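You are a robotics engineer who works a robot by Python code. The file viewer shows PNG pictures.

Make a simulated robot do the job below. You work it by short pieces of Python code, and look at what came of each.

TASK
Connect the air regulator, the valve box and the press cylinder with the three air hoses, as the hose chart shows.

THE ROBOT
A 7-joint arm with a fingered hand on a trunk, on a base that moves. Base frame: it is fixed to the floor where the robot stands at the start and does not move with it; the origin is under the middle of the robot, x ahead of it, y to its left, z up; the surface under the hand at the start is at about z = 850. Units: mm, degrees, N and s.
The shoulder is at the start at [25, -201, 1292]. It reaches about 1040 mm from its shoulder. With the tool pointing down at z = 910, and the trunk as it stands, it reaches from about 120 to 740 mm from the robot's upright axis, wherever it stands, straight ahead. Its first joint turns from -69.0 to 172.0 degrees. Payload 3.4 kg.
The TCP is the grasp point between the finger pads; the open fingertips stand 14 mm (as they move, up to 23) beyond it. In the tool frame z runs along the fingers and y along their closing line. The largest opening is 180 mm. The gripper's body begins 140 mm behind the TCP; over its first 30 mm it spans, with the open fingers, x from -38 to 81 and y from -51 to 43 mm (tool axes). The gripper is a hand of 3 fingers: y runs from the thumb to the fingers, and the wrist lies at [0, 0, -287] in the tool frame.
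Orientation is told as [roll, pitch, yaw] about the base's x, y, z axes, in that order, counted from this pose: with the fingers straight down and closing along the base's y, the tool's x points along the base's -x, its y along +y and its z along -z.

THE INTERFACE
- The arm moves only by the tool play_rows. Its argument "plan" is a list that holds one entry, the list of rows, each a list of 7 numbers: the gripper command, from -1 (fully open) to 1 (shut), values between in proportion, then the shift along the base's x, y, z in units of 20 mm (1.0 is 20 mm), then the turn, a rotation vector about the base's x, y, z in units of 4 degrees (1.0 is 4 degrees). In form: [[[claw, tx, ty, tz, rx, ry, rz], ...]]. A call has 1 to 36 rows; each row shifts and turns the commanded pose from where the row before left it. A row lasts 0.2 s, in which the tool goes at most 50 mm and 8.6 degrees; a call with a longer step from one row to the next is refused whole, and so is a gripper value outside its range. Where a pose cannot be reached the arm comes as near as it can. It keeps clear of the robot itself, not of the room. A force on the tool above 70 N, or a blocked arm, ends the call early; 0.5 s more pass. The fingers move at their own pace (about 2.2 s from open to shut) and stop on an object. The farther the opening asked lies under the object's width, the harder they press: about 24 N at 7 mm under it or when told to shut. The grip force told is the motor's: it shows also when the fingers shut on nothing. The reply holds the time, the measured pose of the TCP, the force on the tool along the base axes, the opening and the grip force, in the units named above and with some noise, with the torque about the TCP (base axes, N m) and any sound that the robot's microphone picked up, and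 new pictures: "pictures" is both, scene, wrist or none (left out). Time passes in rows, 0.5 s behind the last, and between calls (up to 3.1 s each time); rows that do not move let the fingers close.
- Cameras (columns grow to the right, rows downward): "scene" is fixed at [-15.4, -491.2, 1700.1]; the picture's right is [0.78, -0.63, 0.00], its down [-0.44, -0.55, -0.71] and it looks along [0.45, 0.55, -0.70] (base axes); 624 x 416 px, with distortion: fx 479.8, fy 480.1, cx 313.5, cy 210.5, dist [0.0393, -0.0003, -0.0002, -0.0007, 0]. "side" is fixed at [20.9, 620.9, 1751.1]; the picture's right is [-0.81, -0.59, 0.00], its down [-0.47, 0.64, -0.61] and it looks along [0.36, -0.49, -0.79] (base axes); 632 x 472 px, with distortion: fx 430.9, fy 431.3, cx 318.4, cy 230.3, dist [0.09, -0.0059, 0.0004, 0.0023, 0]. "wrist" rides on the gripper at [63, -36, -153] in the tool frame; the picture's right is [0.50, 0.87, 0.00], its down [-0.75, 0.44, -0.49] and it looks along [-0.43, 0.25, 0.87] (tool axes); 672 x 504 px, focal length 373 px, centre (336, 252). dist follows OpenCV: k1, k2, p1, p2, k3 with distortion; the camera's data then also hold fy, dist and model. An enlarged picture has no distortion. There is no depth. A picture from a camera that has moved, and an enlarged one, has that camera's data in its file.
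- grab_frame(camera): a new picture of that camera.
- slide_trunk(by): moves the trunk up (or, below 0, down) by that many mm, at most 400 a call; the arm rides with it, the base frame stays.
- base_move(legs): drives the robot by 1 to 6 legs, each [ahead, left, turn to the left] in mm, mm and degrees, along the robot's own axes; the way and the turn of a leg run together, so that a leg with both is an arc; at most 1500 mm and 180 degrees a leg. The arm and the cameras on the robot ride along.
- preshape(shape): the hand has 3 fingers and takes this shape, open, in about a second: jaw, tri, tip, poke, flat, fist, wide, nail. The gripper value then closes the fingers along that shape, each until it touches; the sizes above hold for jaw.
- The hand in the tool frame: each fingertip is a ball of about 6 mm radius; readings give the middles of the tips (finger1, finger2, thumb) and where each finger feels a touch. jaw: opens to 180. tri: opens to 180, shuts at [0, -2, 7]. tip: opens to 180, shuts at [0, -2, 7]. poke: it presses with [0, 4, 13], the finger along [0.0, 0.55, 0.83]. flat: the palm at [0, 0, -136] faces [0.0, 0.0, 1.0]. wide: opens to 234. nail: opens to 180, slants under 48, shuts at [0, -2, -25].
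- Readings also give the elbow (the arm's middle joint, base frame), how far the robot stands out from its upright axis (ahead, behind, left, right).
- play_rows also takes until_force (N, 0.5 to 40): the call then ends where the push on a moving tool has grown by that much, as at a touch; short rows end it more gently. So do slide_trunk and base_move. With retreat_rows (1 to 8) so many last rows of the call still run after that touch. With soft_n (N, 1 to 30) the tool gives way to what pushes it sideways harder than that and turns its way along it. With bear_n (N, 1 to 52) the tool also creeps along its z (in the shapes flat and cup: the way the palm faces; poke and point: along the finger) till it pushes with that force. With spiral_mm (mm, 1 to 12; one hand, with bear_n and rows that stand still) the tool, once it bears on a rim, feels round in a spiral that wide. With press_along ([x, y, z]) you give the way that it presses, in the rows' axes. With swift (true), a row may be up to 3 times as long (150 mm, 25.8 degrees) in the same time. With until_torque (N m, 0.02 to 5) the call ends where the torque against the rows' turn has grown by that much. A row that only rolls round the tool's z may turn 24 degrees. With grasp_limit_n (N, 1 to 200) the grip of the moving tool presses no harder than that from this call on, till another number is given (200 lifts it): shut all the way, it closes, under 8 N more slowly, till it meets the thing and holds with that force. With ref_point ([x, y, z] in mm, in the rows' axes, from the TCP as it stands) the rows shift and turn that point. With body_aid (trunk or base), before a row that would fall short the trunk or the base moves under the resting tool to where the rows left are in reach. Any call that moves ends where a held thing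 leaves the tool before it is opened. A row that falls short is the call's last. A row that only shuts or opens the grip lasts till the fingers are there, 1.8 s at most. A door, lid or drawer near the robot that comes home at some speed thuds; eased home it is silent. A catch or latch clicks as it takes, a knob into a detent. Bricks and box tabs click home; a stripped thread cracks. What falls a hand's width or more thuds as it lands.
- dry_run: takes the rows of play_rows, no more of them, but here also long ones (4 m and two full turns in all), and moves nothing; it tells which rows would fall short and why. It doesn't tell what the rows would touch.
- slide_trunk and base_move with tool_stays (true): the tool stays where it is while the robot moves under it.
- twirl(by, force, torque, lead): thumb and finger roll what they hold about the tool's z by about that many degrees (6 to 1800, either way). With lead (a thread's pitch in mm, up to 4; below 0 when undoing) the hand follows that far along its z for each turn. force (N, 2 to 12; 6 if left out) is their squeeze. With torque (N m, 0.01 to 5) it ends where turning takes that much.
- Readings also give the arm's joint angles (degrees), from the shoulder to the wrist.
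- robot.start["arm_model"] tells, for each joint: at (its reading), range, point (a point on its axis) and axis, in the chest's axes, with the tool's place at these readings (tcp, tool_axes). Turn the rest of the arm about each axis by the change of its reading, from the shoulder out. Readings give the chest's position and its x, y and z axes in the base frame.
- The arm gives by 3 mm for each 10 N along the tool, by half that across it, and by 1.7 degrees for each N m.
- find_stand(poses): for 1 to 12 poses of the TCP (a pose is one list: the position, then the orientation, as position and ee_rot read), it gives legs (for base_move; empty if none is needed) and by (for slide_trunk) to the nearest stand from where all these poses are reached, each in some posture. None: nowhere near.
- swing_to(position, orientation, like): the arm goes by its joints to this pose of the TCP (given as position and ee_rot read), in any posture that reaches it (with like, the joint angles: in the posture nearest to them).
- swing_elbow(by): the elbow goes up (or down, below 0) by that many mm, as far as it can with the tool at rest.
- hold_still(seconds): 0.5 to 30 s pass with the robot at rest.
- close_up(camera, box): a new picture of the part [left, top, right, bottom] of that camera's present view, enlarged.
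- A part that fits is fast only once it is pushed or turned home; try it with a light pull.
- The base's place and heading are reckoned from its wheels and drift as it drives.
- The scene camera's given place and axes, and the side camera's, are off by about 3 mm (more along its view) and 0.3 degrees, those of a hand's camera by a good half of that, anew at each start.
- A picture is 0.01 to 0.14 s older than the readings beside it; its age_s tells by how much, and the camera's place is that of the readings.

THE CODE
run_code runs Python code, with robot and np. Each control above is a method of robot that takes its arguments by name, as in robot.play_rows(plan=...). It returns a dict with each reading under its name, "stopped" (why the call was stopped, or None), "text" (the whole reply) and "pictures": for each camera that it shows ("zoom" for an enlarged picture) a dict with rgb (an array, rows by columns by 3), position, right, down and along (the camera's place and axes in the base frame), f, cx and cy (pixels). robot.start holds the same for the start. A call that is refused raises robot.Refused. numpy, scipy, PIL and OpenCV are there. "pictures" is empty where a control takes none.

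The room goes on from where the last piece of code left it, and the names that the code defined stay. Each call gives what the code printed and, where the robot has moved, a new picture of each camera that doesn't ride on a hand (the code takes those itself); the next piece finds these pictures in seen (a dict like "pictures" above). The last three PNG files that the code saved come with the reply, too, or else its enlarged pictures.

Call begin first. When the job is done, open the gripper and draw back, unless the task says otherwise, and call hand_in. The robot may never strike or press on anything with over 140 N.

Request:
begin()

```text
The code runs in /workdir/runs/start0.
time: 0.0
position: [351.5, -374.2, 1155.8]
ee_rot: [0.1, 0.1, 0.0]
wrist_force: [0.6, 0.1, 0.0]
wrist_torque: [0.02, 0.0, 0.01]
width: 179.9
finger_force: 0.0
shape: jaw
fingertips: [[83.4, 47.6, 7.6], [-83.6, 48.1, 6.9], [0.3, -95.8, 6.5]]
joint angles: [-1.8, 105.1, 17.2, 115.7, -70.3, 96.1, 119.3]
elbow: [60.9, -572.8, 1399.8]
trunk travel left (down, up): [-398.0, 145.0]
robot x, y, heading: [-3.0, 0.1, 0.2]
stands out: [444.0, 257.0, 239.0, 658.0]
chest position: [6.7, -6.8, 1291.0]
chest axes: [[0.9999, 0.0001, -0.0171], [0.0, 1.0, 0.0058], [0.0171, -0.0058, 0.9998]]
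at 0 s; pictures: scene, side
```

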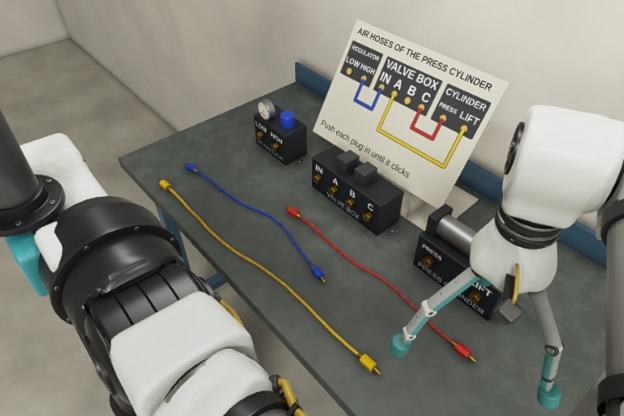

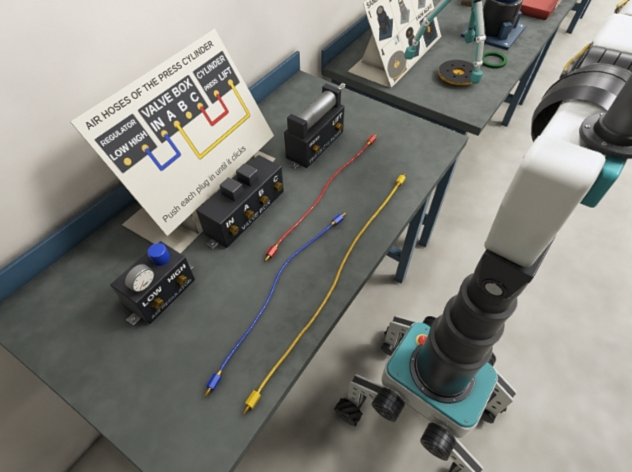

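```python
print(robot.start.keys())
print(robot.start['arm_model'])
print(robot.start['text'])
from PIL import Image
def sv(p,name): Image.fromarray(np.asarray(p['rgb']).astype(np.uint8)).save(name)
r=robot.close_up(camera='scene',box=[300,10,520,210]); z1=r['pictures']['zoom']; sv(z1,'a.png')
print({k:v for k,v in z1.items() if k!='rgb'}, z1['rgb'].shape)
r=robot.close_up(camera='side',box=[60,20,290,250]); sv(r['pictures']['zoom'],'b.png')
r=robot.grab_frame(camera='wrist'); w=r['pictures']['wrist']; sv(w,'c.png')
print({k:v for k,v in w.items() if k!='rgb'})
```

```text
dict_keys(['stopped', 'text', 'time', 'position', 'ee_rot', 'wrist_force', 'wrist_torque', 'width', 'finger_force', 'shape', 'fingertips', 'joint angles', 'elbow', 'trunk travel left (down, up)', 'robot x, y, heading', 'stands out', 'chest position', 'chest axes', 'pictures', 'arm_model'])
{'at': [-1.77, 105.05, 17.19, 115.67, -70.34, 96.14, 119.31], 'range': [[-66.0, 170.0], [-23.0, 147.0], [-147.0, 147.0], [2.0, 144.0], [-164.0, 164.0], [-115.0, 115.0], [-172.0, 172.0]], 'point': [[18.0, -118.6, 1.3], [18.0, -193.5, 1.7], [18.9, -304.8, 32.3], [51.9, -562.0, 112.0], [163.8, -533.3, 136.5], [340.2, -357.6, 163.5], [341.1, -358.1, 108.5]], 'axis': [[-0.0001, -1.0, 0.0058], [-0.9996, 0.0003, 0.0294], [0.0076, -0.9642, 0.2652], [-0.2683, 0.2535, 0.9294], [0.8649, 0.4882, 0.1165], [-0.4897, 0.8717, -0.0171], [0.0167, -0.0102, -0.9998]], 'slides': [False, False, False, False, False, False, False], 'tcp': [345.0, -360.5, -123.7], 'tool_axes': [[-0.9999, -0.0005, -0.0167], [-0.0003, 0.9999, -0.0102], [0.0167, -0.0102, -0.9998]]}
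time: 0.0
position: [351.5, -374.2, 1155.8]
ee_rot: [0.1, 0.1, 0.0]
wrist_force: [0.6, 0.1, 0.0]
wrist_torque: [0.02, 0.0, 0.01]
width: 179.9
finger_force: 0.0
shape: jaw
fingertips: [[83.4, 47.6, 7.6], [-83.6, 48.1, 6.9], [0.3, -95.8, 6.5]]
joint angles: [-1.8, 105.1, 17.2, 115.7, -70.3, 96.1, 119.3]
elbow: [60.9, -572.8, 1399.8]
trunk travel left (down, up): [-398.0, 145.0]
robot x, y, heading: [-3.0, 0.1, 0.2]
stands out: [444.0, 257.0, 239.0, 658.0]
chest position: [6.7, -6.8, 1291.0]
chest axes: [[0.9999, 0.0001, -0.0171], [0.0, 1.0, 0.0058], [0.0171, -0.0058, 0.9998]]
{'position': array([ -15.4, -491.2, 1700.1]), 'right': array([ 0.7781, -0.6281,  0.    ]), 'down': array([-0.4413, -0.5468, -0.7115]), 'along': array([ 0.4469,  0.5537, -0.7027]), 'f': 1000.5, 'cx': 112.0, 'cy': 414.8, 'age_s': 0.05} (414, 624, 3)
{'position': array([ 287.3, -411.4, 1310.2]), 'right': array([-0.5003,  0.8659,  0.0027]), 'down': array([0.7542, 0.4343, 0.4925]), 'along': array([ 0.4253,  0.2484, -0.8703]), 'f': 373.1, 'cx': 336.0, 'cy': 252.0, 'age_s': 0.046}
at 0 s; pictures: a.png, b.png, c.png
```

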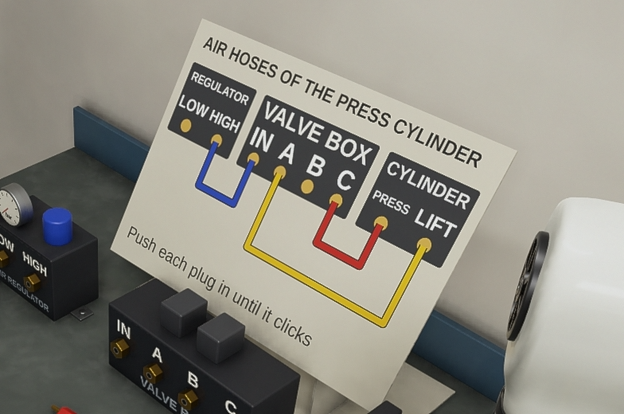

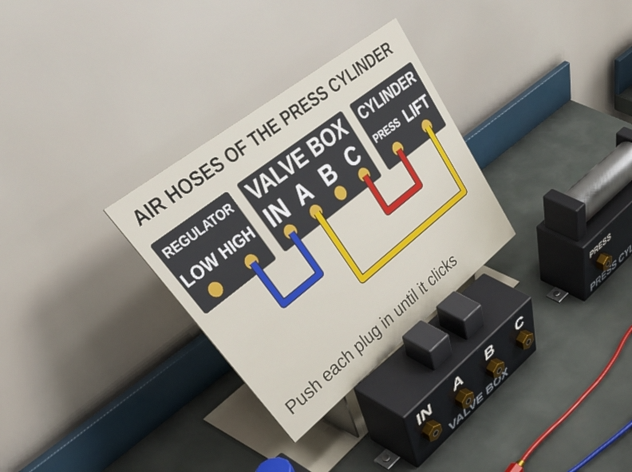

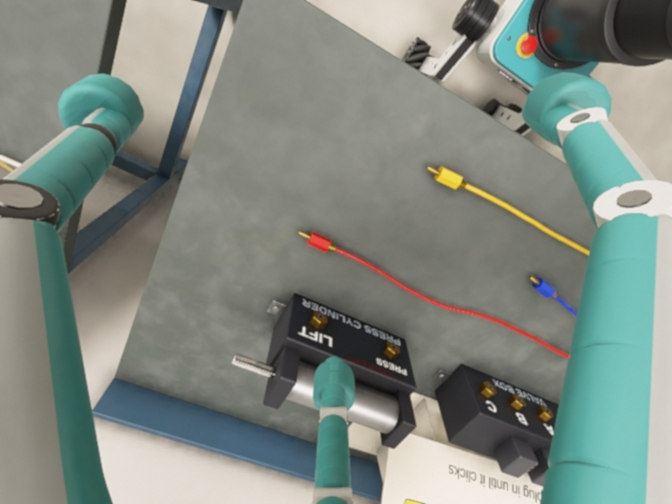

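```python
import cv2
def zoom(cam,box,name=None):
    r=robot.close_up(camera=cam,box=box); p=r['pictures']['zoom']
    if name: sv(p,name)
    return p
print({k:v for k,v in robot.start['pictures']['scene'].items() if k!='rgb'})
Z={}
Z['s_valve']=zoom('scene',[300,140,420,240],'a.png')
Z['d_valve']=zoom('side',[190,150,300,250],'b.png')
Z['d_cyl']=zoom('side',[275,75,395,185],'c.png')
for k in Z: print(k,Z[k]['rgb'].shape,Z[k]['f'],Z[k]['cx'],Z[k]['cy'])
```

```text
{'position': array([ -15.4, -491.2, 1700.1]), 'right': array([ 0.7781, -0.6281,  0.    ]), 'down': array([-0.4413, -0.5468, -0.7115]), 'along': array([ 0.4469,  0.5537, -0.7027]), 'f': 479.8, 'cx': 313.5, 'cy': 210.5, 'fy': 480.1, 'dist': array([ 0.0393, -0.0003, -0.0002, -0.0007,  0.    ]), 'model': 'radial', 'age_s': 0.05}
s_valve (414, 624, 3) 1988.8 119.4 291.6
d_valve (472, 632, 3) 2042.4 662.0 379.1
d_cyl (472, 632, 3) 1878.3 244.3 668.8
at 0 s; pictures: a.png, b.png, c.png
```

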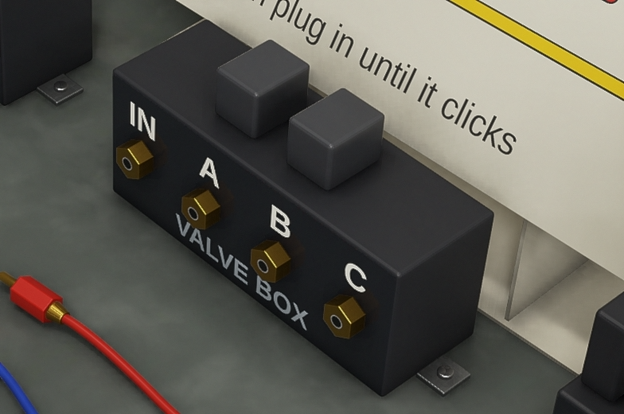

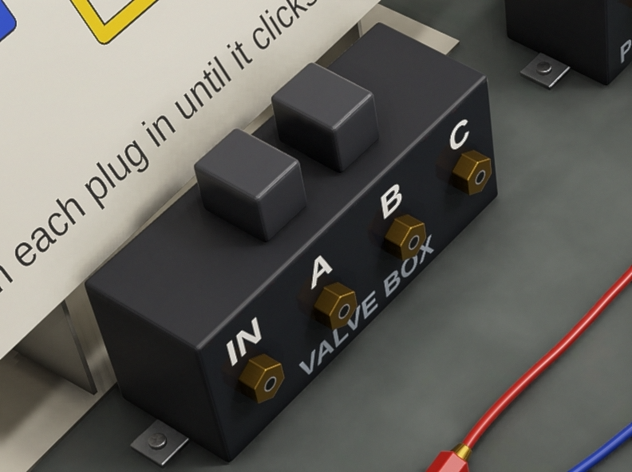

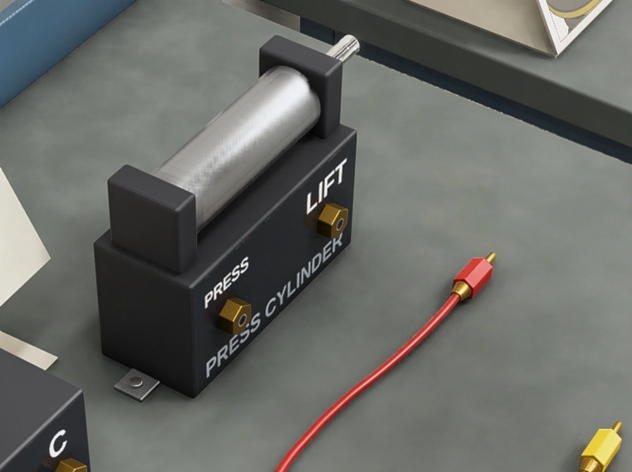

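```python
Z['s_reg']=zoom('scene',[240,90,330,170],'a.png')
Z['d_reg']=zoom('side',[105,235,205,330],'b.png')
Z['s_cyl']=zoom('scene',[405,215,515,325],'c.png')
```

```text
at 0 s; pictures: a.png, b.png, c.png
```

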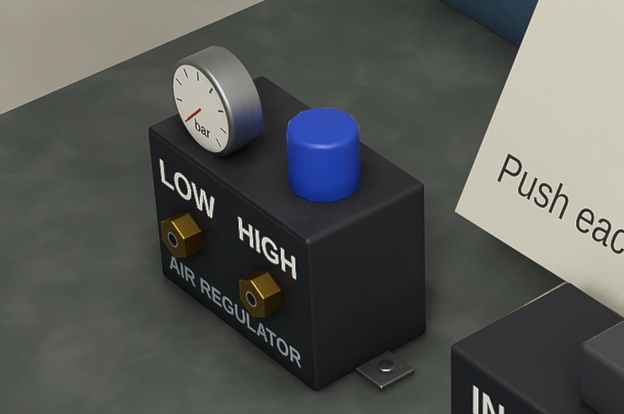

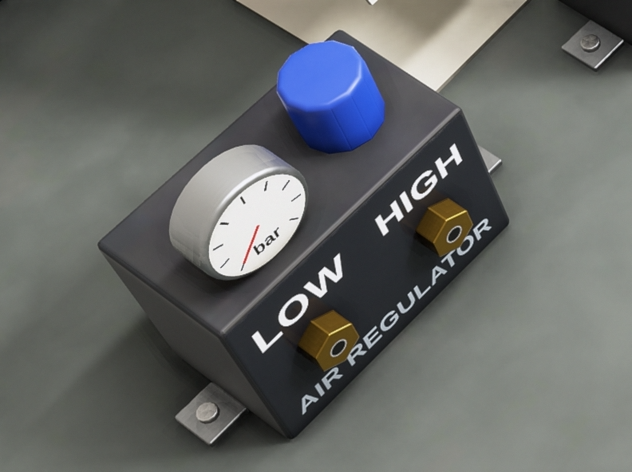

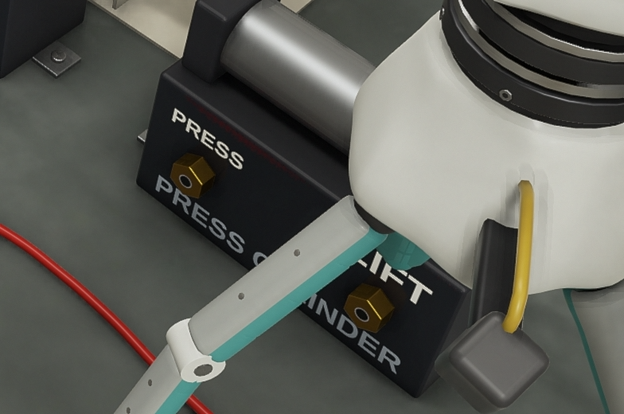

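```python
np.set_printoptions(precision=2,suppress=True,linewidth=150)
def ray(p,uv):
    u,v=uv
    if 'dist' in p and p['dist'] is not None:
        K=np.array([[p['f'],0,p['cx']],[0,p.get('fy',p['f']),p['cy']],[0,0,1]])
        x,y=cv2.undistortPoints(np.array([[[u,v]]],float),K,np.array(p['dist']))[0,0]
    else:
        x,y=(u-p['cx'])/p['f'],(v-p['cy'])/p['f']
    d=x*np.array(p['right'])+y*np.array(p['down'])+np.array(p['along'])
    return np.array(p['position'],float),d/np.linalg.norm(d)
def proj(p,X):
    d=np.array(X,float)-p['position']
    z=d@p['along']; x=d@p['right']/z; y=d@p['down']/z
    if 'dist' in p and p['dist'] is not None:
        k1,k2,p1,p2,k3=p['dist']; r2=x*x+y*y; s=1+k1*r2+k2*r2**2+k3*r2**3
        x,y=x*s+2*p1*x*y+p2*(r2+2*x*x), y*s+p1*(r2+2*y*y)+2*p2*x*y
    return np.array([p['cx']+p['f']*x,p['cy']+p.get('fy',p['f'])*y])
def tri(*obs):
    A=np.zeros((3,3));b=np.zeros(3);rs=[ray(p,uv) for p,uv in obs]
    for o,d in rs:
        M=np.eye(3)-np.outer(d,d);A+=M;b+=M@o
    X=np.linalg.solve(A,b)
    return X,np.array([np.linalg.norm(np.cross(X-o,d)) for o,d in rs])
def onz(p,uv,z):
    o,d=ray(p,uv); return o+d*(z-o[2])/d[2]
obs={'IN':[('s_valve',(127,164)),('d_valve',(269,383))],
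'A':[('s_valve',(193,213)),('d_valve',(344,312))],
'B':[('s_valve',(263,265)),('d_valve',(414,242))],
'C':[('s_valve',(337,321)),('d_valve',(480,177))],
'LOW':[('s_reg',(172,240)),('d_reg',(338,347))],
'HIGH':[('s_reg',(251,299)),('d_reg',(454,234))],
'PRESS':[('s_cyl',(185,180)),('d_cyl',(242.5,320))],
'LIFT':[('s_cyl',(361,314)),('d_cyl',(340,223))],
'vb_corner_tl':[('s_valve',(113,72)),('d_valve',(196,348))],
'vb_corner_tr':[('s_valve',(398,275)),('d_valve',(486,77))],
'vb_corner_bl':[('s_valve',(113,191)),('d_valve',(230,461))],
'vb_corner_br':[('s_valve',(383,395)),('d_valve',(497,195))],
'reg_tl':[('s_reg',(149,128)),('d_reg',(222,333))],
'reg_tr':[('s_reg',(307,241)),('d_reg',(461,109))],
'reg_bl':[('s_reg',(163,275)),('d_reg',(290,438))],
'reg_br':[('s_reg',(316,390)),('d_reg',(509,223))],
'cyl_tl':[('s_cyl',(161,73)),('d_cyl',(191,285))],
'cyl_bl':[('s_cyl',(136,183)),('d_cyl',(195,398))],
'cyl_br':[('s_cyl',(417,398)),('d_cyl',(351,244))],
}
P0={}
for k,o in obs.items():
    X,e=tri(*[(Z[n],uv) for n,uv in o]);P0[k]=X;print(k,X,e)
Z['s_bl']=zoom('scene',[150,150,220,205],'a.png')
Z['d_bl']=zoom('side',[190,360,275,425],'b.png')
Z['s_mid']=zoom('scene',[270,195,375,290],'c.png')
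```

```text
IN [567.53 222.   901.71] [1.52 1.52]
A [569.1  162.54 901.59] [0.62 0.62]
B [571.12 102.58 902.14] [0.49 0.49]
C [573.37  42.84 901.59] [0.33 0.33]
LOW [559.02 465.77 902.2 ] [2.1 2.1]
HIGH [561.31 396.18 902.02] [1.57 1.57]
PRESS [ 578.62 -135.84  902.1 ] [0.09 0.09]
LIFT [ 582.42 -255.49  902.12] [0.08 0.08]
vb_corner_tl [579.96 250.36 950.03] [2.15 2.15]
vb_corner_tr [587.4   15.18 950.  ] [0.3 0.3]
vb_corner_bl [579.35 250.41 853.36] [1.65 1.65]
vb_corner_br [588.04  14.93 853.09] [0.1 0.1]
reg_tl [571.31 498.78 951.33] [2.05 2.05]
reg_tr [575.52 362.84 951.22] [1.16 1.16]
reg_bl [572.   500.27 853.19] [2.6 2.6]
reg_br [576.46 363.24 853.12] [1. 1.]
cyl_tl [590.34 -97.69 951.99] [0.85 0.85]
cyl_bl [590.17 -97.48 853.86] [0.05 0.05]
cyl_br [ 597.85 -294.07  851.48] [1.39 1.39]
at 0 s; pictures: a.png, b.png, c.png
```

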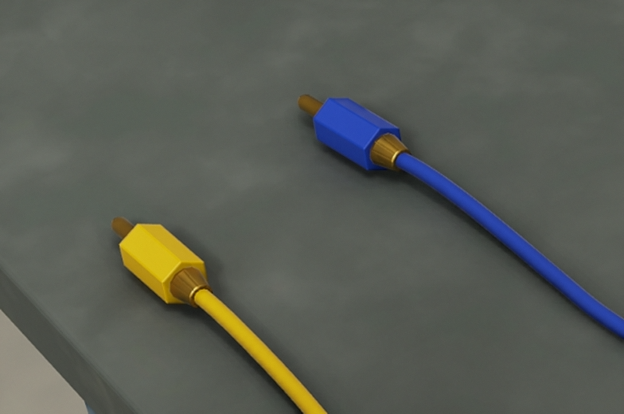

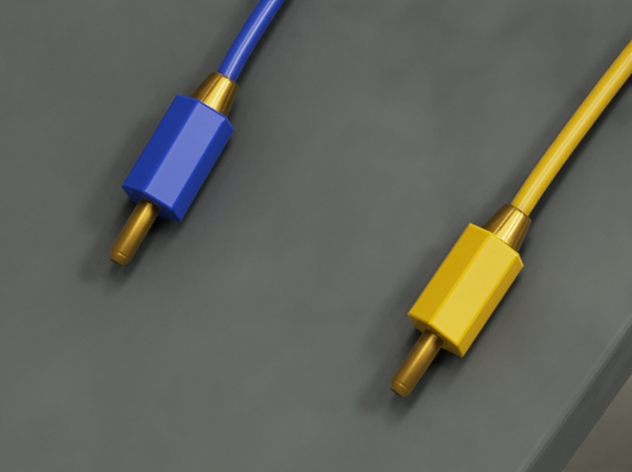

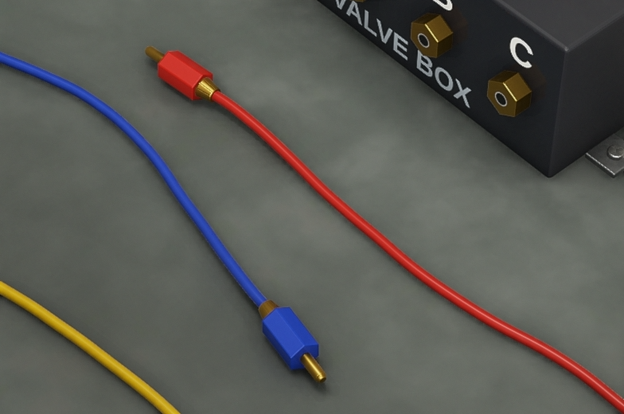

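```python
Z['d_mid']=zoom('side',[250,195,360,275],'a.png')
Z['s_yr']=zoom('scene',[345,325,490,390],'b.png')
Z['d_yr']=zoom('side',[345,120,425,200],'c.png')
```

```text
at 0 s; pictures: a.png, b.png, c.png
```

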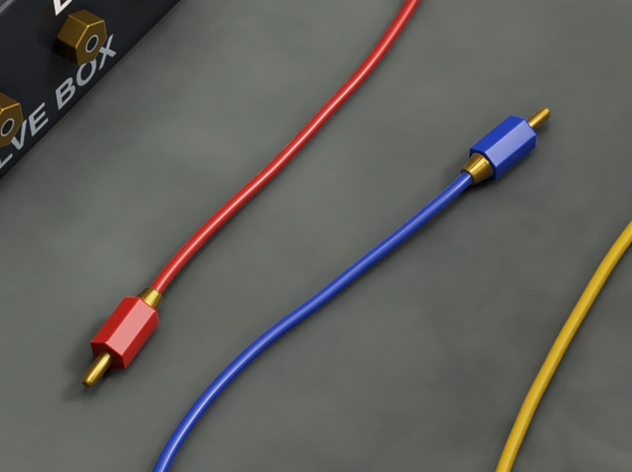

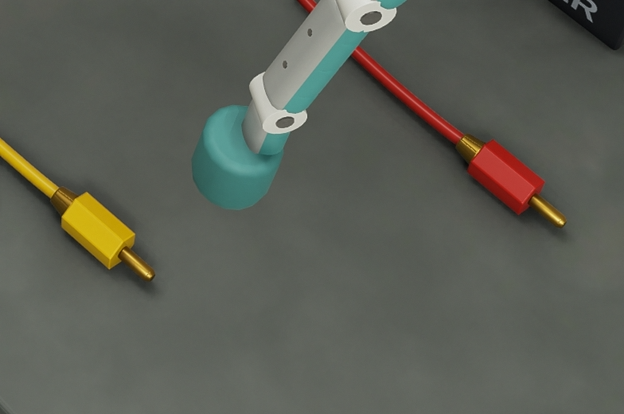

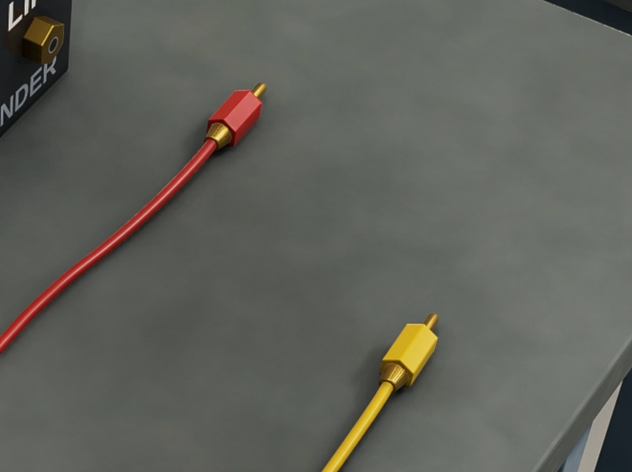

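```python
obs={'bL_tip':[('s_bl',(303,101)),('d_bl',(119,259))],
'bL_end':[('s_bl',(401,159)),('d_bl',(227,79))],
'yL_tip':[('s_bl',(118,222)),('d_bl',(400,389))],
'yL_end':[('s_bl',(200,295)),('d_bl',(519,211))],
'rL_tip':[('s_mid',(149,51)),('d_mid',(88,382))],
'rL_end':[('s_mid',(215,94)),('d_mid',(155,291))],
'bR_tip':[('s_mid',(322,378)),('d_mid',(547,111))],
'bR_end':[('s_mid',(264,305)),('d_mid',(468,177))],
'rR_tip':[('s_yr',(563,223)),('d_yr',(263,86))],
'rR_end':[('s_yr',(461,141)),('d_yr',(212,143))],
'yR_tip':[('s_yr',(151,277)),('d_yr',(434,317))],
'yR_end':[('s_yr',(56,194)),('d_yr',(388,385))],
}
for k,o in obs.items():
    X,e=tri(*[(Z[n],uv) for n,uv in o]);P0[k]=X;print(k,X,e)
for n in ['bL','bR','yL','yR','rL','rR']:
    d=P0[n+'_tip']-P0[n+'_end'];print(n,np.linalg.norm(d),np.degrees(np.arctan2(d[1],d[0])))
# top-down orthophoto
def ortho(p,z=857,xr=(150,800),yr=(-450,650),s=1.0):
    xs=np.arange(xr[1],xr[0],-s);ys=np.arange(yr[1],yr[0],-s)
    Y,X=np.meshgrid(ys,xs);W=np.stack([X,Y,np.full_like(X,z,dtype=float)],-1)-p['position']
    zz=W@p['along'];x=W@p['right']/zz;y=W@p['down']/zz
    if p.get('dist') is not None:
        k1,k2,p1,p2,k3=p['dist']; r2=x*x+y*y; sc=1+k1*r2+k2*r2**2+k3*r2**3
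        x,y=x*sc+2*p1*x*y+p2*(r2+2*x*x), y*sc+p1*(r2+2*y*y)+2*p2*x*y
    u=p['cx']+p['f']*x;v=p['cy']+p.get('fy',p['f'])*y
    im=cv2.remap(np.ascontiguousarray(p['rgb']).astype(np.uint8),u.astype(np.float32),v.astype(np.float32),cv2.INTER_CUBIC)
    for gx in range(int(np.ceil(xr[0]/100))*100,xr[1],100):
        r=int((xr[1]-gx)/s);cv2.line(im,(0,r),(im.shape[1],r),(255,255,255),1);cv2.putText(im,str(gx),(2,r-2),0,0.4,(0,255,255))
    for gy in range(int(np.ceil(yr[0]/100))*100,yr[1],100):
        c=int((yr[1]-gy)/s);cv2.line(im,(c,0),(c,im.shape[0]),(255,255,255),1);cv2.putText(im,str(gy),(c+2,12),0,0.4,(0,255,255))
    return im
Image.fromarray(ortho(robot.start['pictures']['side'])).save('a.png')
```

```text
bL_tip [358.42 538.28 860.92] [1.68 1.68]
bL_end [369.38 485.45 861.77] [1.41 1.41]
yL_tip [274.86 518.23 861.09] [1.34 1.34]
yL_end [279.66 464.63 861.56] [1.55 1.55]
rL_tip [472.76 225.66 860.8 ] [1.13 1.13]
rL_end [479.48 172.62 862.84] [0.86 0.86]
bR_tip [399.71 -16.04 861.22] [0.19 0.19]
bR_end [406.4   37.96 861.47] [0.45 0.45]
rR_tip [ 502.   -335.26  860.63] [0.58 0.58]
rR_end [ 499.2  -281.37  860.73] [0.16 0.16]
yR_tip [ 345.3  -239.96  859.84] [0.17 0.17]
yR_end [ 339.85 -186.17  861.01] [0.11 0.11]
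bL 53.96633324271236 101.71762436550576
bR 54.40836948464736 -97.06601724923625
yL 53.81761864851259 95.11149626154207
yR 54.080108253977954 -84.21096701522387
rL 53.50145395695547 97.2306553621794
rR 53.96354100036893 -87.0304745405985
at 0 s; pictures: a.png
```

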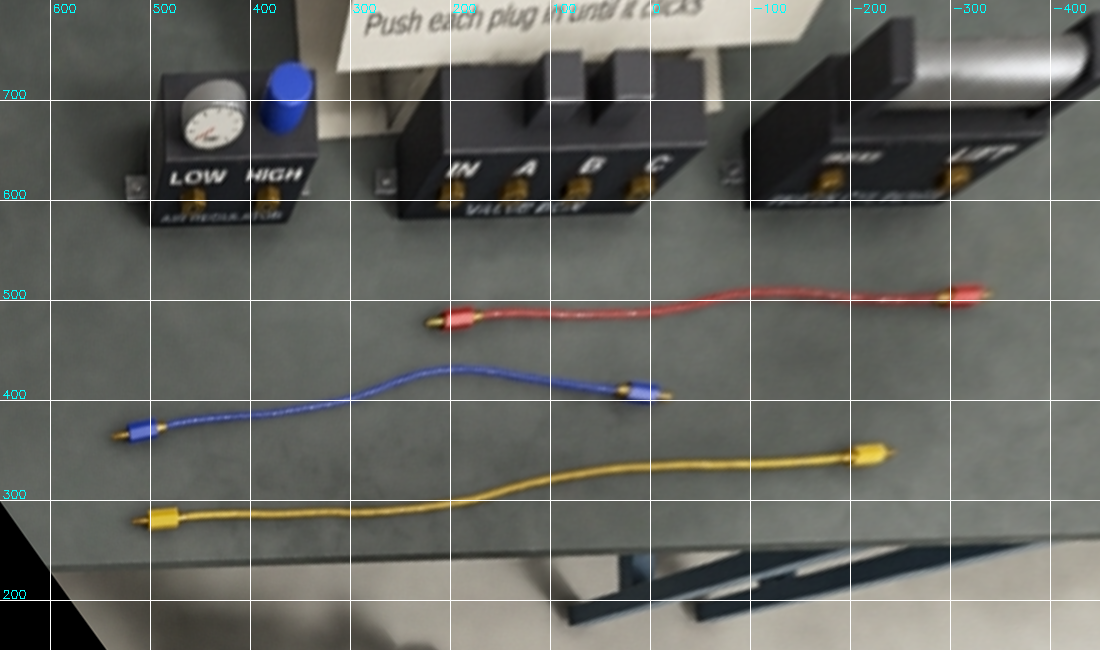

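```python
from scipy.spatial.transform import Rotation as Rot
def brief(r):
    print('t',r['time'],'pos',r['position'],'rot',r['ee_rot'],'F',r['wrist_force'],'T',r['wrist_torque'],'w',r['width'],'ff',r['finger_force'],'stop',r['stopped'])
for sh in ['jaw','tip','nail']:
    r=robot.preshape(shape=sh)
    print(sh, r['fingertips'], r['width'])
    for g in [0.3,0.55,0.7,0.8,0.9,1.0]:
        r=robot.play_rows(plan=[[[g,0,0,0,0,0,0]]*3])
        print(' ',g,r['width'],r['fingertips'])
        if g==0.7:
            zoom('scene',[380,180,624,416],{'jaw':'a.png','tip':'b.png','nail':'c.png'}[sh])
print(r['text'])
```

```text
jaw [[83.4, 47.6, 7.6], [-83.6, 48.1, 6.9], [0.3, -95.8, 6.5]] 179.9
  0.3 62.1 [[33.1, 19.4, 7.8], [-33.7, 18.3, 7.7], [-0.2, -36.6, 7.5]]
  0.55 38.7 [[22.8, 12.8, 6.7], [-23.4, 13.0, 7.0], [-0.6, -25.3, 7.7]]
  0.7 27.2 [[17.5, 9.6, 6.5], [-17.2, 10.1, 7.2], [-0.2, -19.3, 7.0]]
  0.8 14.5 [[6.0, 2.9, 5.2], [-5.9, 2.8, 4.2], [0.2, -9.1, 4.8]]
  0.9 8.6 [[8.9, 4.5, 7.0], [-9.0, 5.3, 7.5], [1.0, -10.5, 7.1]]
  1.0 0.1 [[3.8, 3.7, 7.0], [-4.0, 3.9, 6.8], [-0.3, -2.3, 6.0]]
tip [[79.4, 45.8, 9.3], [-79.1, 46.3, 8.5], [0.2, -92.7, 8.8]] 179.6
  0.3 62.4 [[32.3, 19.9, 6.4], [-31.2, 19.2, 6.8], [0.4, -36.0, 7.0]]
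  0.55 40.6 [[22.9, 13.2, 6.8], [-23.4, 12.9, 7.5], [0.2, -26.9, 7.4]]
  0.7 25.1 [[16.6, 10.0, 7.1], [-17.2, 9.7, 7.0], [0.3, -20.1, 8.7]]
  0.8 17.9 [[13.4, 7.1, 7.2], [-12.9, 7.8, 6.8], [0.5, -15.5, 6.8]]
  0.9 8.1 [[8.2, 4.5, 6.7], [-8.0, 4.9, 6.5], [0.3, -9.6, 7.4]]
  1.0 0.0 [[3.8, 3.1, 7.1], [-4.2, 2.9, 7.8], [-1.0, -3.7, 6.4]]
nail [[79.8, 46.0, 8.4], [-80.0, 46.0, 9.1], [0.5, -92.9, 7.8]] 179.1
  0.3 62.8 [[31.3, 18.6, -4.6], [-32.0, 18.3, -3.5], [-0.5, -38.1, -5.2]]
  0.55 40.9 [[23.0, 13.3, -25.3], [-22.9, 12.9, -24.9], [-0.5, -27.5, -25.5]]
  0.7 28.1 [[16.1, 10.1, -25.1], [-16.7, 9.4, -24.3], [-0.1, -19.8, -25.0]]
  0.8 17.0 [[11.7, 6.9, -25.7], [-13.0, 7.9, -24.8], [0.1, -15.4, -25.2]]
  0.9 8.7 [[8.9, 5.7, -25.4], [-9.9, 5.5, -24.8], [-0.8, -11.2, -24.6]]
  1.0 0.0 [[4.1, 2.9, -26.5], [-3.6, 2.7, -25.2], [-0.1, -4.5, -27.3]]
time: 29.4
position: [351.6, -371.9, 1158.6]
ee_rot: [0.1, 0.2, 0.0]
wrist_force: [0.3, -1.2, 0.1]
mean force: [-0.03, 0.04, -0.04]
wrist_torque: [0.05, -0.02, 0.0]
width: 0.0
finger_force: 23.8
shape: nail
fingertips: [[4.1, 2.9, -26.5], [-3.6, 2.7, -25.2], [-0.1, -4.5, -27.3]]
joint angles: [-1.8, 105.3, 17.3, 115.8, -70.0, 96.1, 119.5]
elbow: [59.3, -567.4, 1398.3]
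joints allow a turn about the tool's z of: [80.0, -290.0]
trunk travel left (down, up): [-398.0, 145.0]
robot x, y, heading: [-3.0, 0.1, 0.2]
stands out: [431.0, 257.0, 239.0, 658.0]
chest position: [6.7, -6.8, 1291.0]
chest axes: [[0.9999, 0.0001, -0.0171], [0.0, 1.0, 0.0058], [0.0171, -0.0058, 0.9998]]
at 29 s; pictures: scene, side, a.png, b.png, c.png
```

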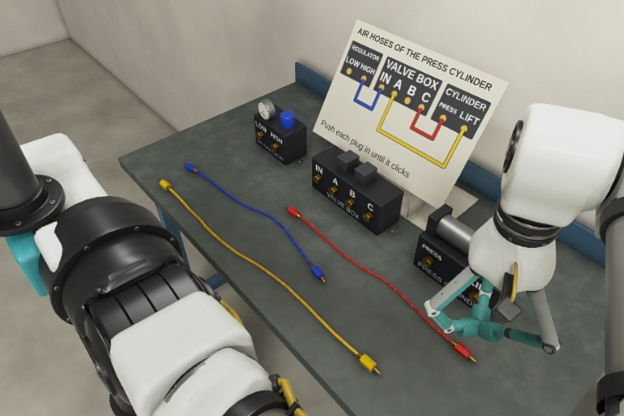

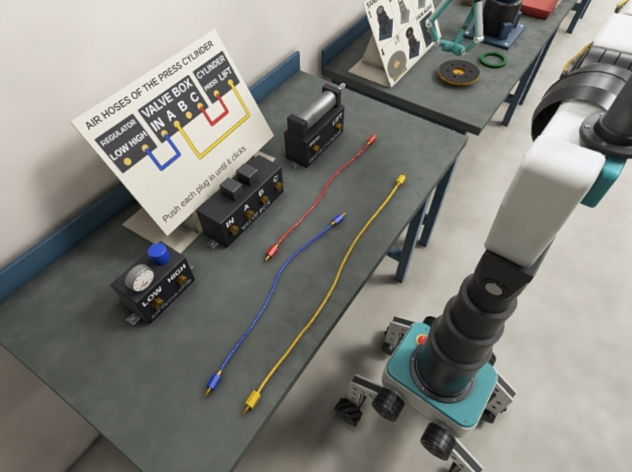

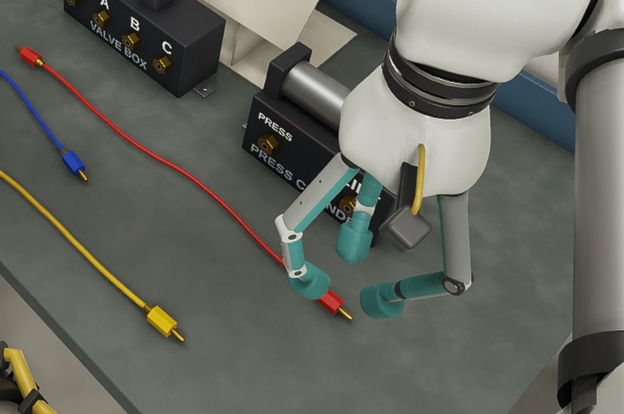

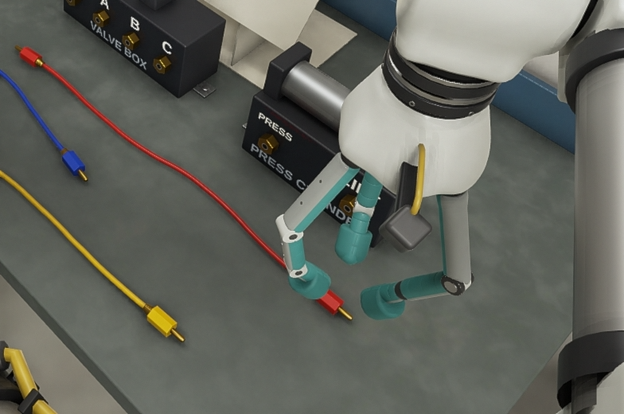

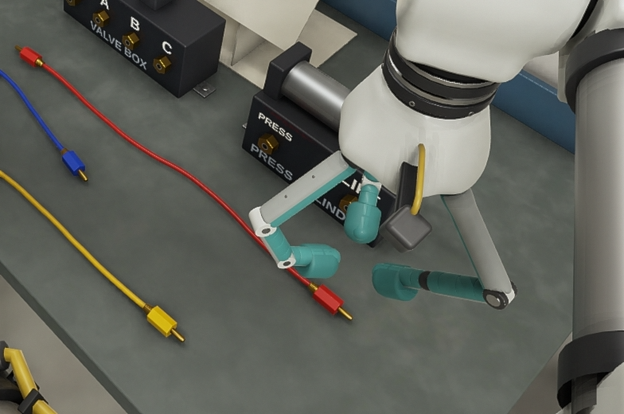

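```python
R0=np.diag([-1.,1,-1])
def rpy2R(e): return Rot.from_euler('xyz',e,degrees=True).as_matrix()@R0
def R2rpy(R): return Rot.from_matrix(R@R0.T).as_euler('xyz',degrees=True)
S={'r':r,'g':1.0}
def upd(r): S['r']=r; return r
def pos(): return np.array(S['r']['position'],float)
def rot(): return rpy2R(S['r']['ee_rot'])
def gw(w): return float(np.clip(1-w/90.,-1,1))
def mkrows(p0,Ra,p1,Rb,g,step=25,astep=6):
    d=np.array(p1,float)-p0; rv=Rot.from_matrix(Rb@Ra.T).as_rotvec(degrees=True)
    n=int(max(1,np.ceil(np.linalg.norm(d)/step),np.ceil(np.linalg.norm(rv)/astep)))
    return [[g]+list(d/n/20)+list(rv/n/4) for _ in range(n)]
def play(rows,**kw):
    rows=[[float(x) for x in row] for row in rows]
    for i in range(0,len(rows),36):
        r=upd(robot.play_rows(plan=[rows[i:i+36]],**kw)); S['g']=rows[min(i+35,len(rows)-1)][0]
        if r['stopped']: print('STOPPED',r['stopped']); break
    return r
def goto(p=None,R=None,g=None,step=25,astep=6,**kw):
    p=pos() if p is None else np.array(p,float); R=rot() if R is None else R; g=S['g'] if g is None else g
    return play(mkrows(pos(),rot(),p,R,g,step,astep),**kw)
def grip(g,n=2,**kw): return play([[g,0,0,0,0,0,0]]*n,**kw)
def wrist(name=None):
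    p=robot.grab_frame(camera='wrist')['pictures']['wrist']
    if name: sv(p,name)
    return p
r=upd(robot.preshape(shape='jaw')); S['g']=-1
print(robot.dry_run(plan=[[[-1,2.5,22,-3,0,0,0]]])['text'])
r=goto([400,50,1090],rpy2R([0,0,0]),g=-1); brief(r); print(r['joint angles'])
r=grip(0.7); brief(r); print(r['fingertips'])
wrist('a.png')
```

```text
would fall short: row 1 (row 1: joint 1, 2 at its end (1 is at the shoulder); short by 103.0 mm and 0.0 degrees; another posture of the arm reaches the last pose; with body_aid the robot looks for a place from which the rows are in reach)
fingertips at the last pose, as now bent (base frame): [[318.0, 115.0, 1091.0], [483.0, 116.0, 1091.0], [400.0, -27.0, 1090.0]]
t 34.4 pos [388.2, -33.5, 1104.3] rot [0.1, 0.1, 0.0] F [0.2, 0.0, 0.2] T [-0.04, 0.02, -0.01] w 178.0 ff 0.1 stop None
[-66.3, 147.2, 78.9, 112.6, -71.8, 84.4, 167.0]
t 37.1 pos [388.4, -33.7, 1104.2] rot [0.1, 0.2, 0.0] F [-1.3, 0.0, 0.3] T [0.01, 0.01, -0.02] w 26.9 ff 0.1 stop None
[[15.4, 8.4, 7.4], [-16.0, 9.4, 7.2], [0.0, -19.6, 7.3]]
at 37 s; pictures: scene, side, a.png
```

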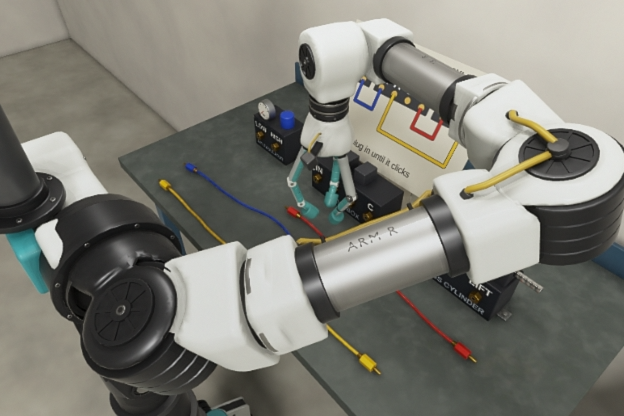

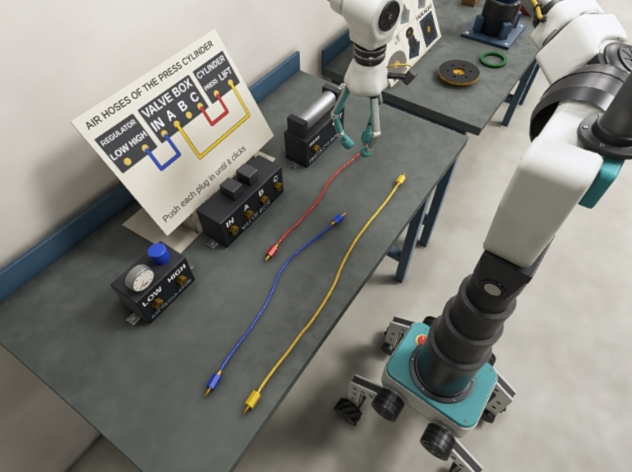

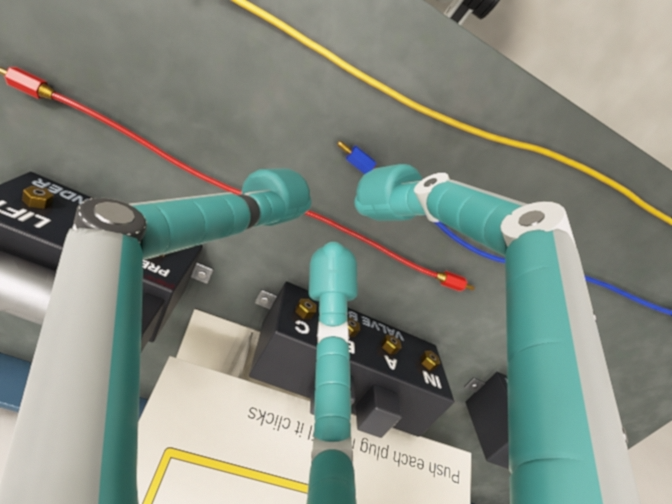

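```python
H={}
H['s']=zoom('scene',[270,130,380,235],'a.png')
H['d']=zoom('side',[310,70,410,170],'b.png')
H['w']=zoom('wrist',[220,140,460,330],'c.png')
print(S['r']['text'])
```

```text
time: 37.1
position: [388.4, -33.7, 1104.2]
ee_rot: [0.1, 0.2, 0.0]
wrist_force: [-1.3, 0.0, 0.3]
mean force: [0.12, -0.02, 0.04]
wrist_torque: [0.01, 0.01, -0.02]
width: 26.9
finger_force: 0.1
shape: jaw
fingertips: [[15.4, 8.4, 7.4], [-16.0, 9.4, 7.2], [0.0, -19.6, 7.3]]
joint angles: [-66.3, 147.1, 78.9, 112.6, -71.7, 84.4, 167.0]
elbow: [343.4, -383.7, 1419.0]
joints allow a turn about the tool's z of: [0.0, -340.0]
trunk travel left (down, up): [-398.0, 145.0]
robot x, y, heading: [-3.0, 0.1, 0.2]
stands out: [499.0, 256.0, 239.0, 460.0]
chest position: [8.1, -4.9, 1291.5]
chest axes: [[0.9998, 0.0001, -0.0184], [0.0, 1.0, 0.0033], [0.0184, -0.0033, 0.9998]]
at 37 s; pictures: a.png, b.png, c.png
```

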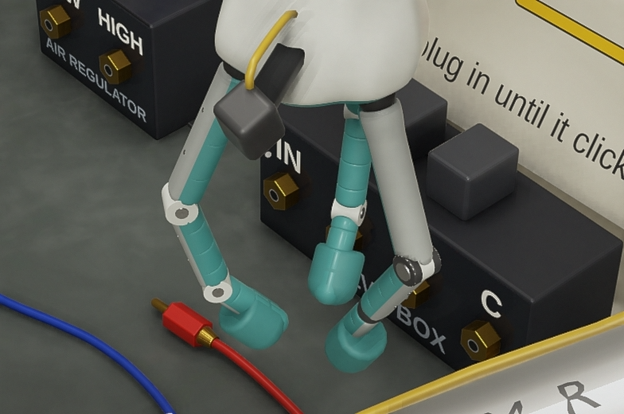

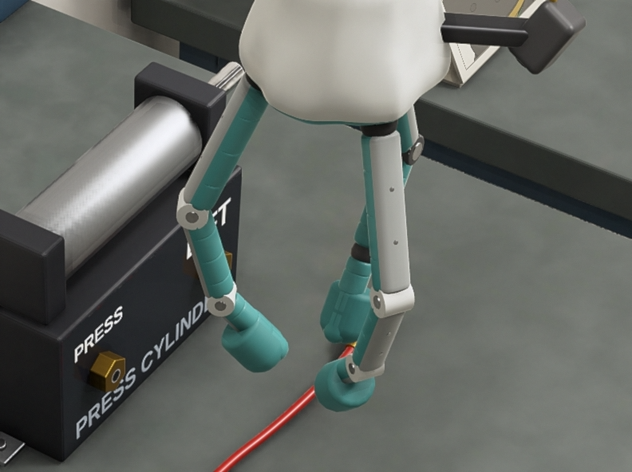

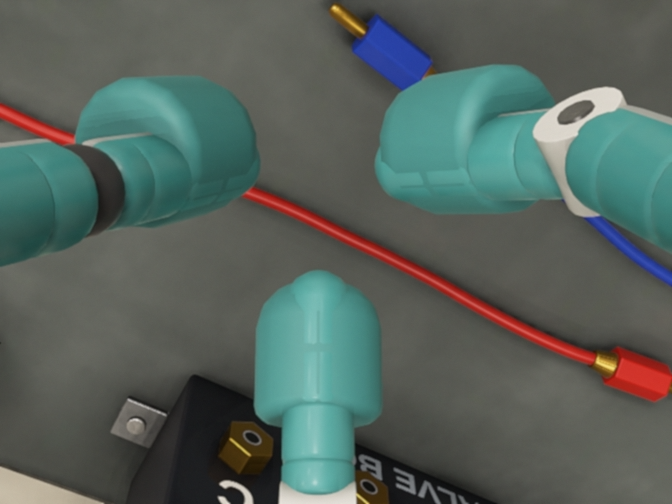

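```python
import time
def totool(X): return rot().T@(np.array(X)-pos())
H['w0']=wrist()
for k,o in {'f1 knuckle':[('s',(181,204)),('d',(395,297))],'f1 distal':[('s',(218,286)),('d',(366,367))],
 'f2 distal':[('s',(348,213)),('d',(222,299))],'thumb knuckle':[('s',(420,266)),('d',(405,150))],
 'thumb distal':[('s',(367,320)),('d',(363,250))],'f1 cap':[('s',(254,322)),('d',(344,388))],'f2 cap':[('s',(337,275)),('d',(255,343))],'th cap':[('s',(357,345)),('d',(346,312))]}.items():
    X,e=tri(*[(H[n],uv) for n,uv in o]); t=totool(X); print(k,t,'r',np.hypot(*t[:2]).round(1),e)
for w in [34,30,26,22,18,14,10,6]:
    r=grip(gw(w),n=4); print(w,r['width'],r['finger_force'],r['fingertips'])
r=grip(gw(40))
```

```text
f1 knuckle [ 55.4   31.83 -70.31] r 63.9 [0.01 0.01]
f1 distal [ 42.09  25.02 -19.65] r 49.0 [0.18 0.18]
f2 distal [-34.76  25.93 -20.2 ] r 43.4 [0.61 0.61]
thumb knuckle [  3.76 -59.28 -69.72] r 59.4 [1.23 1.23]
thumb distal [  4.68 -34.91 -25.15] r 35.2 [3.14 3.14]
f1 cap [28.05 17.46  5.69] r 33.0 [0.37 0.37]
f2 cap [-21.22  17.12   4.85] r 27.3 [0.17 0.17]
th cap [  2.6  -24.49   2.77] r 24.6 [0.22 0.22]
34 33.8 0.1 [[20.0, 12.3, 7.1], [-20.2, 12.5, 6.7], [-0.1, -24.6, 6.6]]
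30 30.0 0.0 [[17.9, 9.9, 6.8], [-17.5, 10.5, 6.5], [0.0, -22.5, 6.8]]
26 26.0 0.0 [[16.1, 10.1, 7.4], [-15.9, 10.6, 7.0], [-0.1, -20.0, 6.7]]
22 22.3 0.2 [[14.8, 8.7, 6.9], [-13.4, 9.1, 7.5], [-0.2, -16.7, 7.2]]
18 18.0 0.1 [[13.1, 7.3, 7.1], [-13.5, 8.3, 6.3], [0.0, -14.6, 7.4]]
14 13.2 0.1 [[10.8, 6.8, 7.7], [-11.0, 6.2, 7.5], [-0.8, -13.4, 7.2]]
10 10.6 0.1 [[10.5, 6.1, 7.4], [-9.0, 5.2, 6.7], [0.3, -11.3, 7.2]]
6 4.6 0.0 [[7.3, 5.1, 7.6], [-8.4, 4.1, 6.3], [-0.4, -10.2, 7.9]]
at 47 s; pictures: scene, side
```

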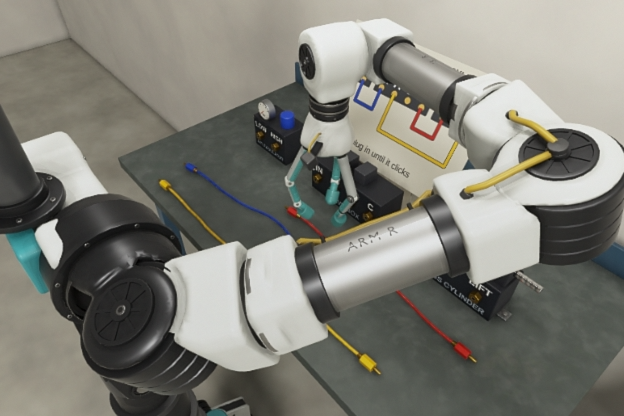

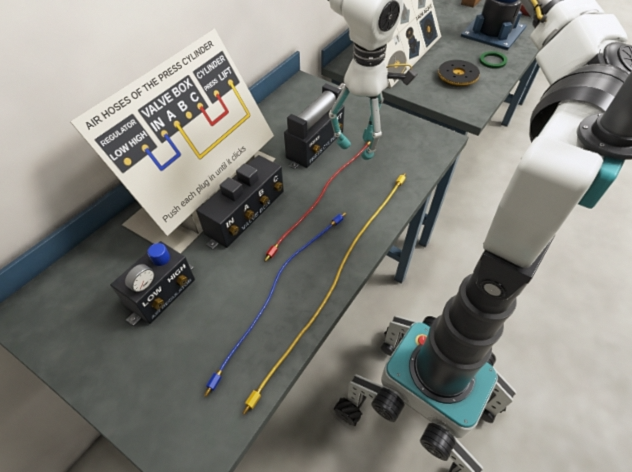

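```python
AM=robot.start['arm_model']
q_at=np.array(AM['at']);AX=np.array(AM['axis']);AX/=np.linalg.norm(AX,axis=1)[:,None];PT=np.array(AM['point']);LIM=np.array(AM['range'])
TA=np.array(AM['tool_axes']).T
def fk_chest(q):
    R=np.eye(3);t=np.zeros(3);pts=[];axs=[]
    for i in range(7):
        pts.append(R@PT[i]+t);axs.append(R@AX[i])
        Ri=Rot.from_rotvec(AX[i]*np.radians(q[i]-q_at[i])).as_matrix()
        t=R@(PT[i]-Ri@PT[i])+t;R=R@Ri
    return R@np.array(AM['tcp'])+t,R@TA,np.array(pts),np.array(axs)
def chest(r=None):
    r=r or S['r'];return np.array(r['chest position']),np.array(r['chest axes']).T
def fk(q,ch=None):
    c,C=ch or chest();p,R,pts,axs=fk_chest(q);return C@p+c,C@R,pts@C.T+c,axs@C.T
p,R,pts,_=fk(S['r']['joint angles']);print(p,R2rpy(R),pos(),pts)
from scipy.optimize import least_squares
def ik(p,R,q0,ch=None,wq=0.02,qref=None):
    qref=np.array(q0 if qref is None else qref,float)
    def f(q):
        pp,RR,_,_=fk(q,ch);return np.r_[pp-p,5*Rot.from_matrix(RR@R.T).as_rotvec(degrees=True),wq*(q-qref)]
    s=least_squares(f,np.clip(q0,LIM[:,0]+1,LIM[:,1]-1),bounds=(LIM[:,0],LIM[:,1]))
    return s.x,np.linalg.norm(s.fun[:6])
def graspR(yaw,th,top):
    # plug heading yaw, lean th from vertical; 'top' finger lies ahead/above
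    a=np.array([np.cos(np.radians(yaw)),np.sin(np.radians(yaw)),0]);u=np.array([0,0,1.])
    z=np.sin(np.radians(th))*a-np.cos(np.radians(th))*u; f=np.cos(np.radians(th))*a+np.sin(np.radians(th))*u
    az=np.radians({'f1':30,'f2':150,'th':-90}[top]); s=np.cross(z,f)
    x=np.cos(az)*f-np.sin(az)*s; y=np.cross(z,x)
    return np.stack([x,y,z],1)
def margin(q): return np.min(np.minimum(q-LIM[:,0],LIM[:,1]-q))
rng=np.random.default_rng(0)
def sols(p,R,ch,n=8):
    out=[]
    for i in range(n):
        q0=rng.uniform(LIM[:,0],LIM[:,1]) if i else q_at
        q,e=ik(p,R,q0,ch,wq=0.01,qref=LIM.mean(1))
        if e<1 and not any(np.abs(q-o).max()<15 for o in out): out.append(q)
    return out
for top in ['th','f1','f2']:
  for yaw,p in [(2,[540,-200,902]),(95,[450,-200,861]),(-87,[450,-200,861])]:
    for q in sols(np.array(p),graspR(yaw,50,top),(np.array([7,0,1291.]),np.eye(3))):
        print(top,yaw,q.round(0),'m',margin(q).round(0),'elbow',fk(q)[2][3].round(0))
```

```text
[ 386.71  -28.05 1105.44] [-0.17  0.14 -0.07] [ 388.4  -33.7 1104.2] [[  26.12 -123.4  1292.08]
 [  26.09 -198.3  1292.24]
 [ 115.49 -260.91 1329.82]
 [ 342.28 -380.5  1418.42]
 [ 397.74 -276.25 1416.95]
 [ 387.44  -27.21 1392.69]
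 [ 387.25  -27.34 1337.68]]
th 2 [   4.   46.  -17.  130. -162.   69.   39.] m 2.0 elbow [  71. -468. 1019.]
th 95 [ 28.  62. -50.  84. -60.  69. -99.] m 46.0 elbow [ 135. -528. 1123.]
th -87 [   9.  -15.  -23.   90.  -62. -115.  -89.] m 0.0 elbow [109. -86. 932.]
th -87 [  78.   20. -109.   90. -118.  115.  162.] m 0.0 elbow [ 386. -300. 1198.]
th -87 [  5. -23. -11. 112. 102. 107.  66.] m 0.0 elbow [ 84. -43. 943.]
f1 2 [ -7.  -7.  -6. 132.  -7. -75.  58.] m 12.0 elbow [   5. -146.  910.]
f1 2 [  30.   62.  -50.  130. -162.   67.  -56.] m 2.0 elbow [ 144. -525. 1124.]
f1 95 [ 43.  67. -74.  85. -49.  62. 136.] m 36.0 elbow [ 154. -541. 1167.]
f1 95 [  78.  -17.  109.   83.  -68. -115. -105.] m 0.0 elbow [ 391. -114. 1198.]
f1 95 [ 14.  55. -21. 105. 104. -79. -13.] m 36.0 elbow [ 109. -507. 1075.]
f1 -87 [   7.  -23.  -15.   90.  -72. -107.  148.] m 0.0 elbow [ 95. -41. 946.]
f1 -87 [  5. -23. -11. 112. 102. 107. -54.] m 0.0 elbow [ 84. -43. 943.]
f1 -87 [  86.   16. -121.   90. -108.  106.   45.] m 9.0 elbow [ 401. -276. 1241.]
f2 2 [  -6.   20.    3.  130. -164.   73.  130.] m 0.0 elbow [  12. -333.  931.]
f2 2 [  7.  50. -46. 132.  -5. -69.   4.] m 12.0 elbow [  77. -479. 1032.]
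f2 95 [ 35.  65. -61.  85. -54.  66.  19.] m 49.0 elbow [ 144. -535. 1145.]
f2 95 [  78.  -17.  109.   83.  -68. -115.  135.] m 0.0 elbow [ 391. -114. 1198.]
f2 95 [  12.   50.  -15.  105.  100.  -84. -132.] m 31.0 elbow [ 104. -490. 1051.]
f2 -87 [  79.   21. -117.  111.   71. -115.  125.] m 0.0 elbow [ 385. -310. 1203.]
f2 -87 [   9.  -15.  -23.   90.  -62. -115.   31.] m 0.0 elbow [109. -86. 932.]
at 47 s; pictures: none, as the robot has not moved
```

```python
def dry(rows):
    rows=[[float(x) for x in row] for row in rows]
    return robot.dry_run(plan=[rows[:36]])['text']
rows=mkrows(pos(),rot(),[410,-350,1000],rpy2R([0,0,0]),gw(40))
print(dry(rows))
print('table right edge',onz(w,(122,380),850) if isinstance(w,dict) else None)
r=goto([400,-350,1100],rpy2R([0,0,0]));brief(r)
r=goto([410,-350,960],rpy2R([0,0,0]));brief(r);print(r['joint angles'])
W1=wrist('a.png')
```

```text
every row is in reach
fingertips at the last pose, as now bent (base frame): [[387.0, -337.0, 991.0], [433.0, -337.0, 992.0], [410.0, -376.0, 991.0]]
table right edge None
t 51.1 pos [402.2, -348.8, 1099.5] rot [0.0, -0.4, 0.0] F [-0.6, -0.1, 0.1] T [0.02, 0.02, 0.0] w 37.7 ff 0.1 stop None
t 52.7 pos [408.3, -350.9, 957.9] rot [0.0, 0.0, 0.0] F [0.7, 0.1, 0.0] T [0.01, 0.0, 0.01] w 37.7 ff 0.1 stop None
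[-50.0, 107.4, 37.2, 112.7, -85.8, 72.3, 124.3]
at 53 s; pictures: scene, side, a.png
```

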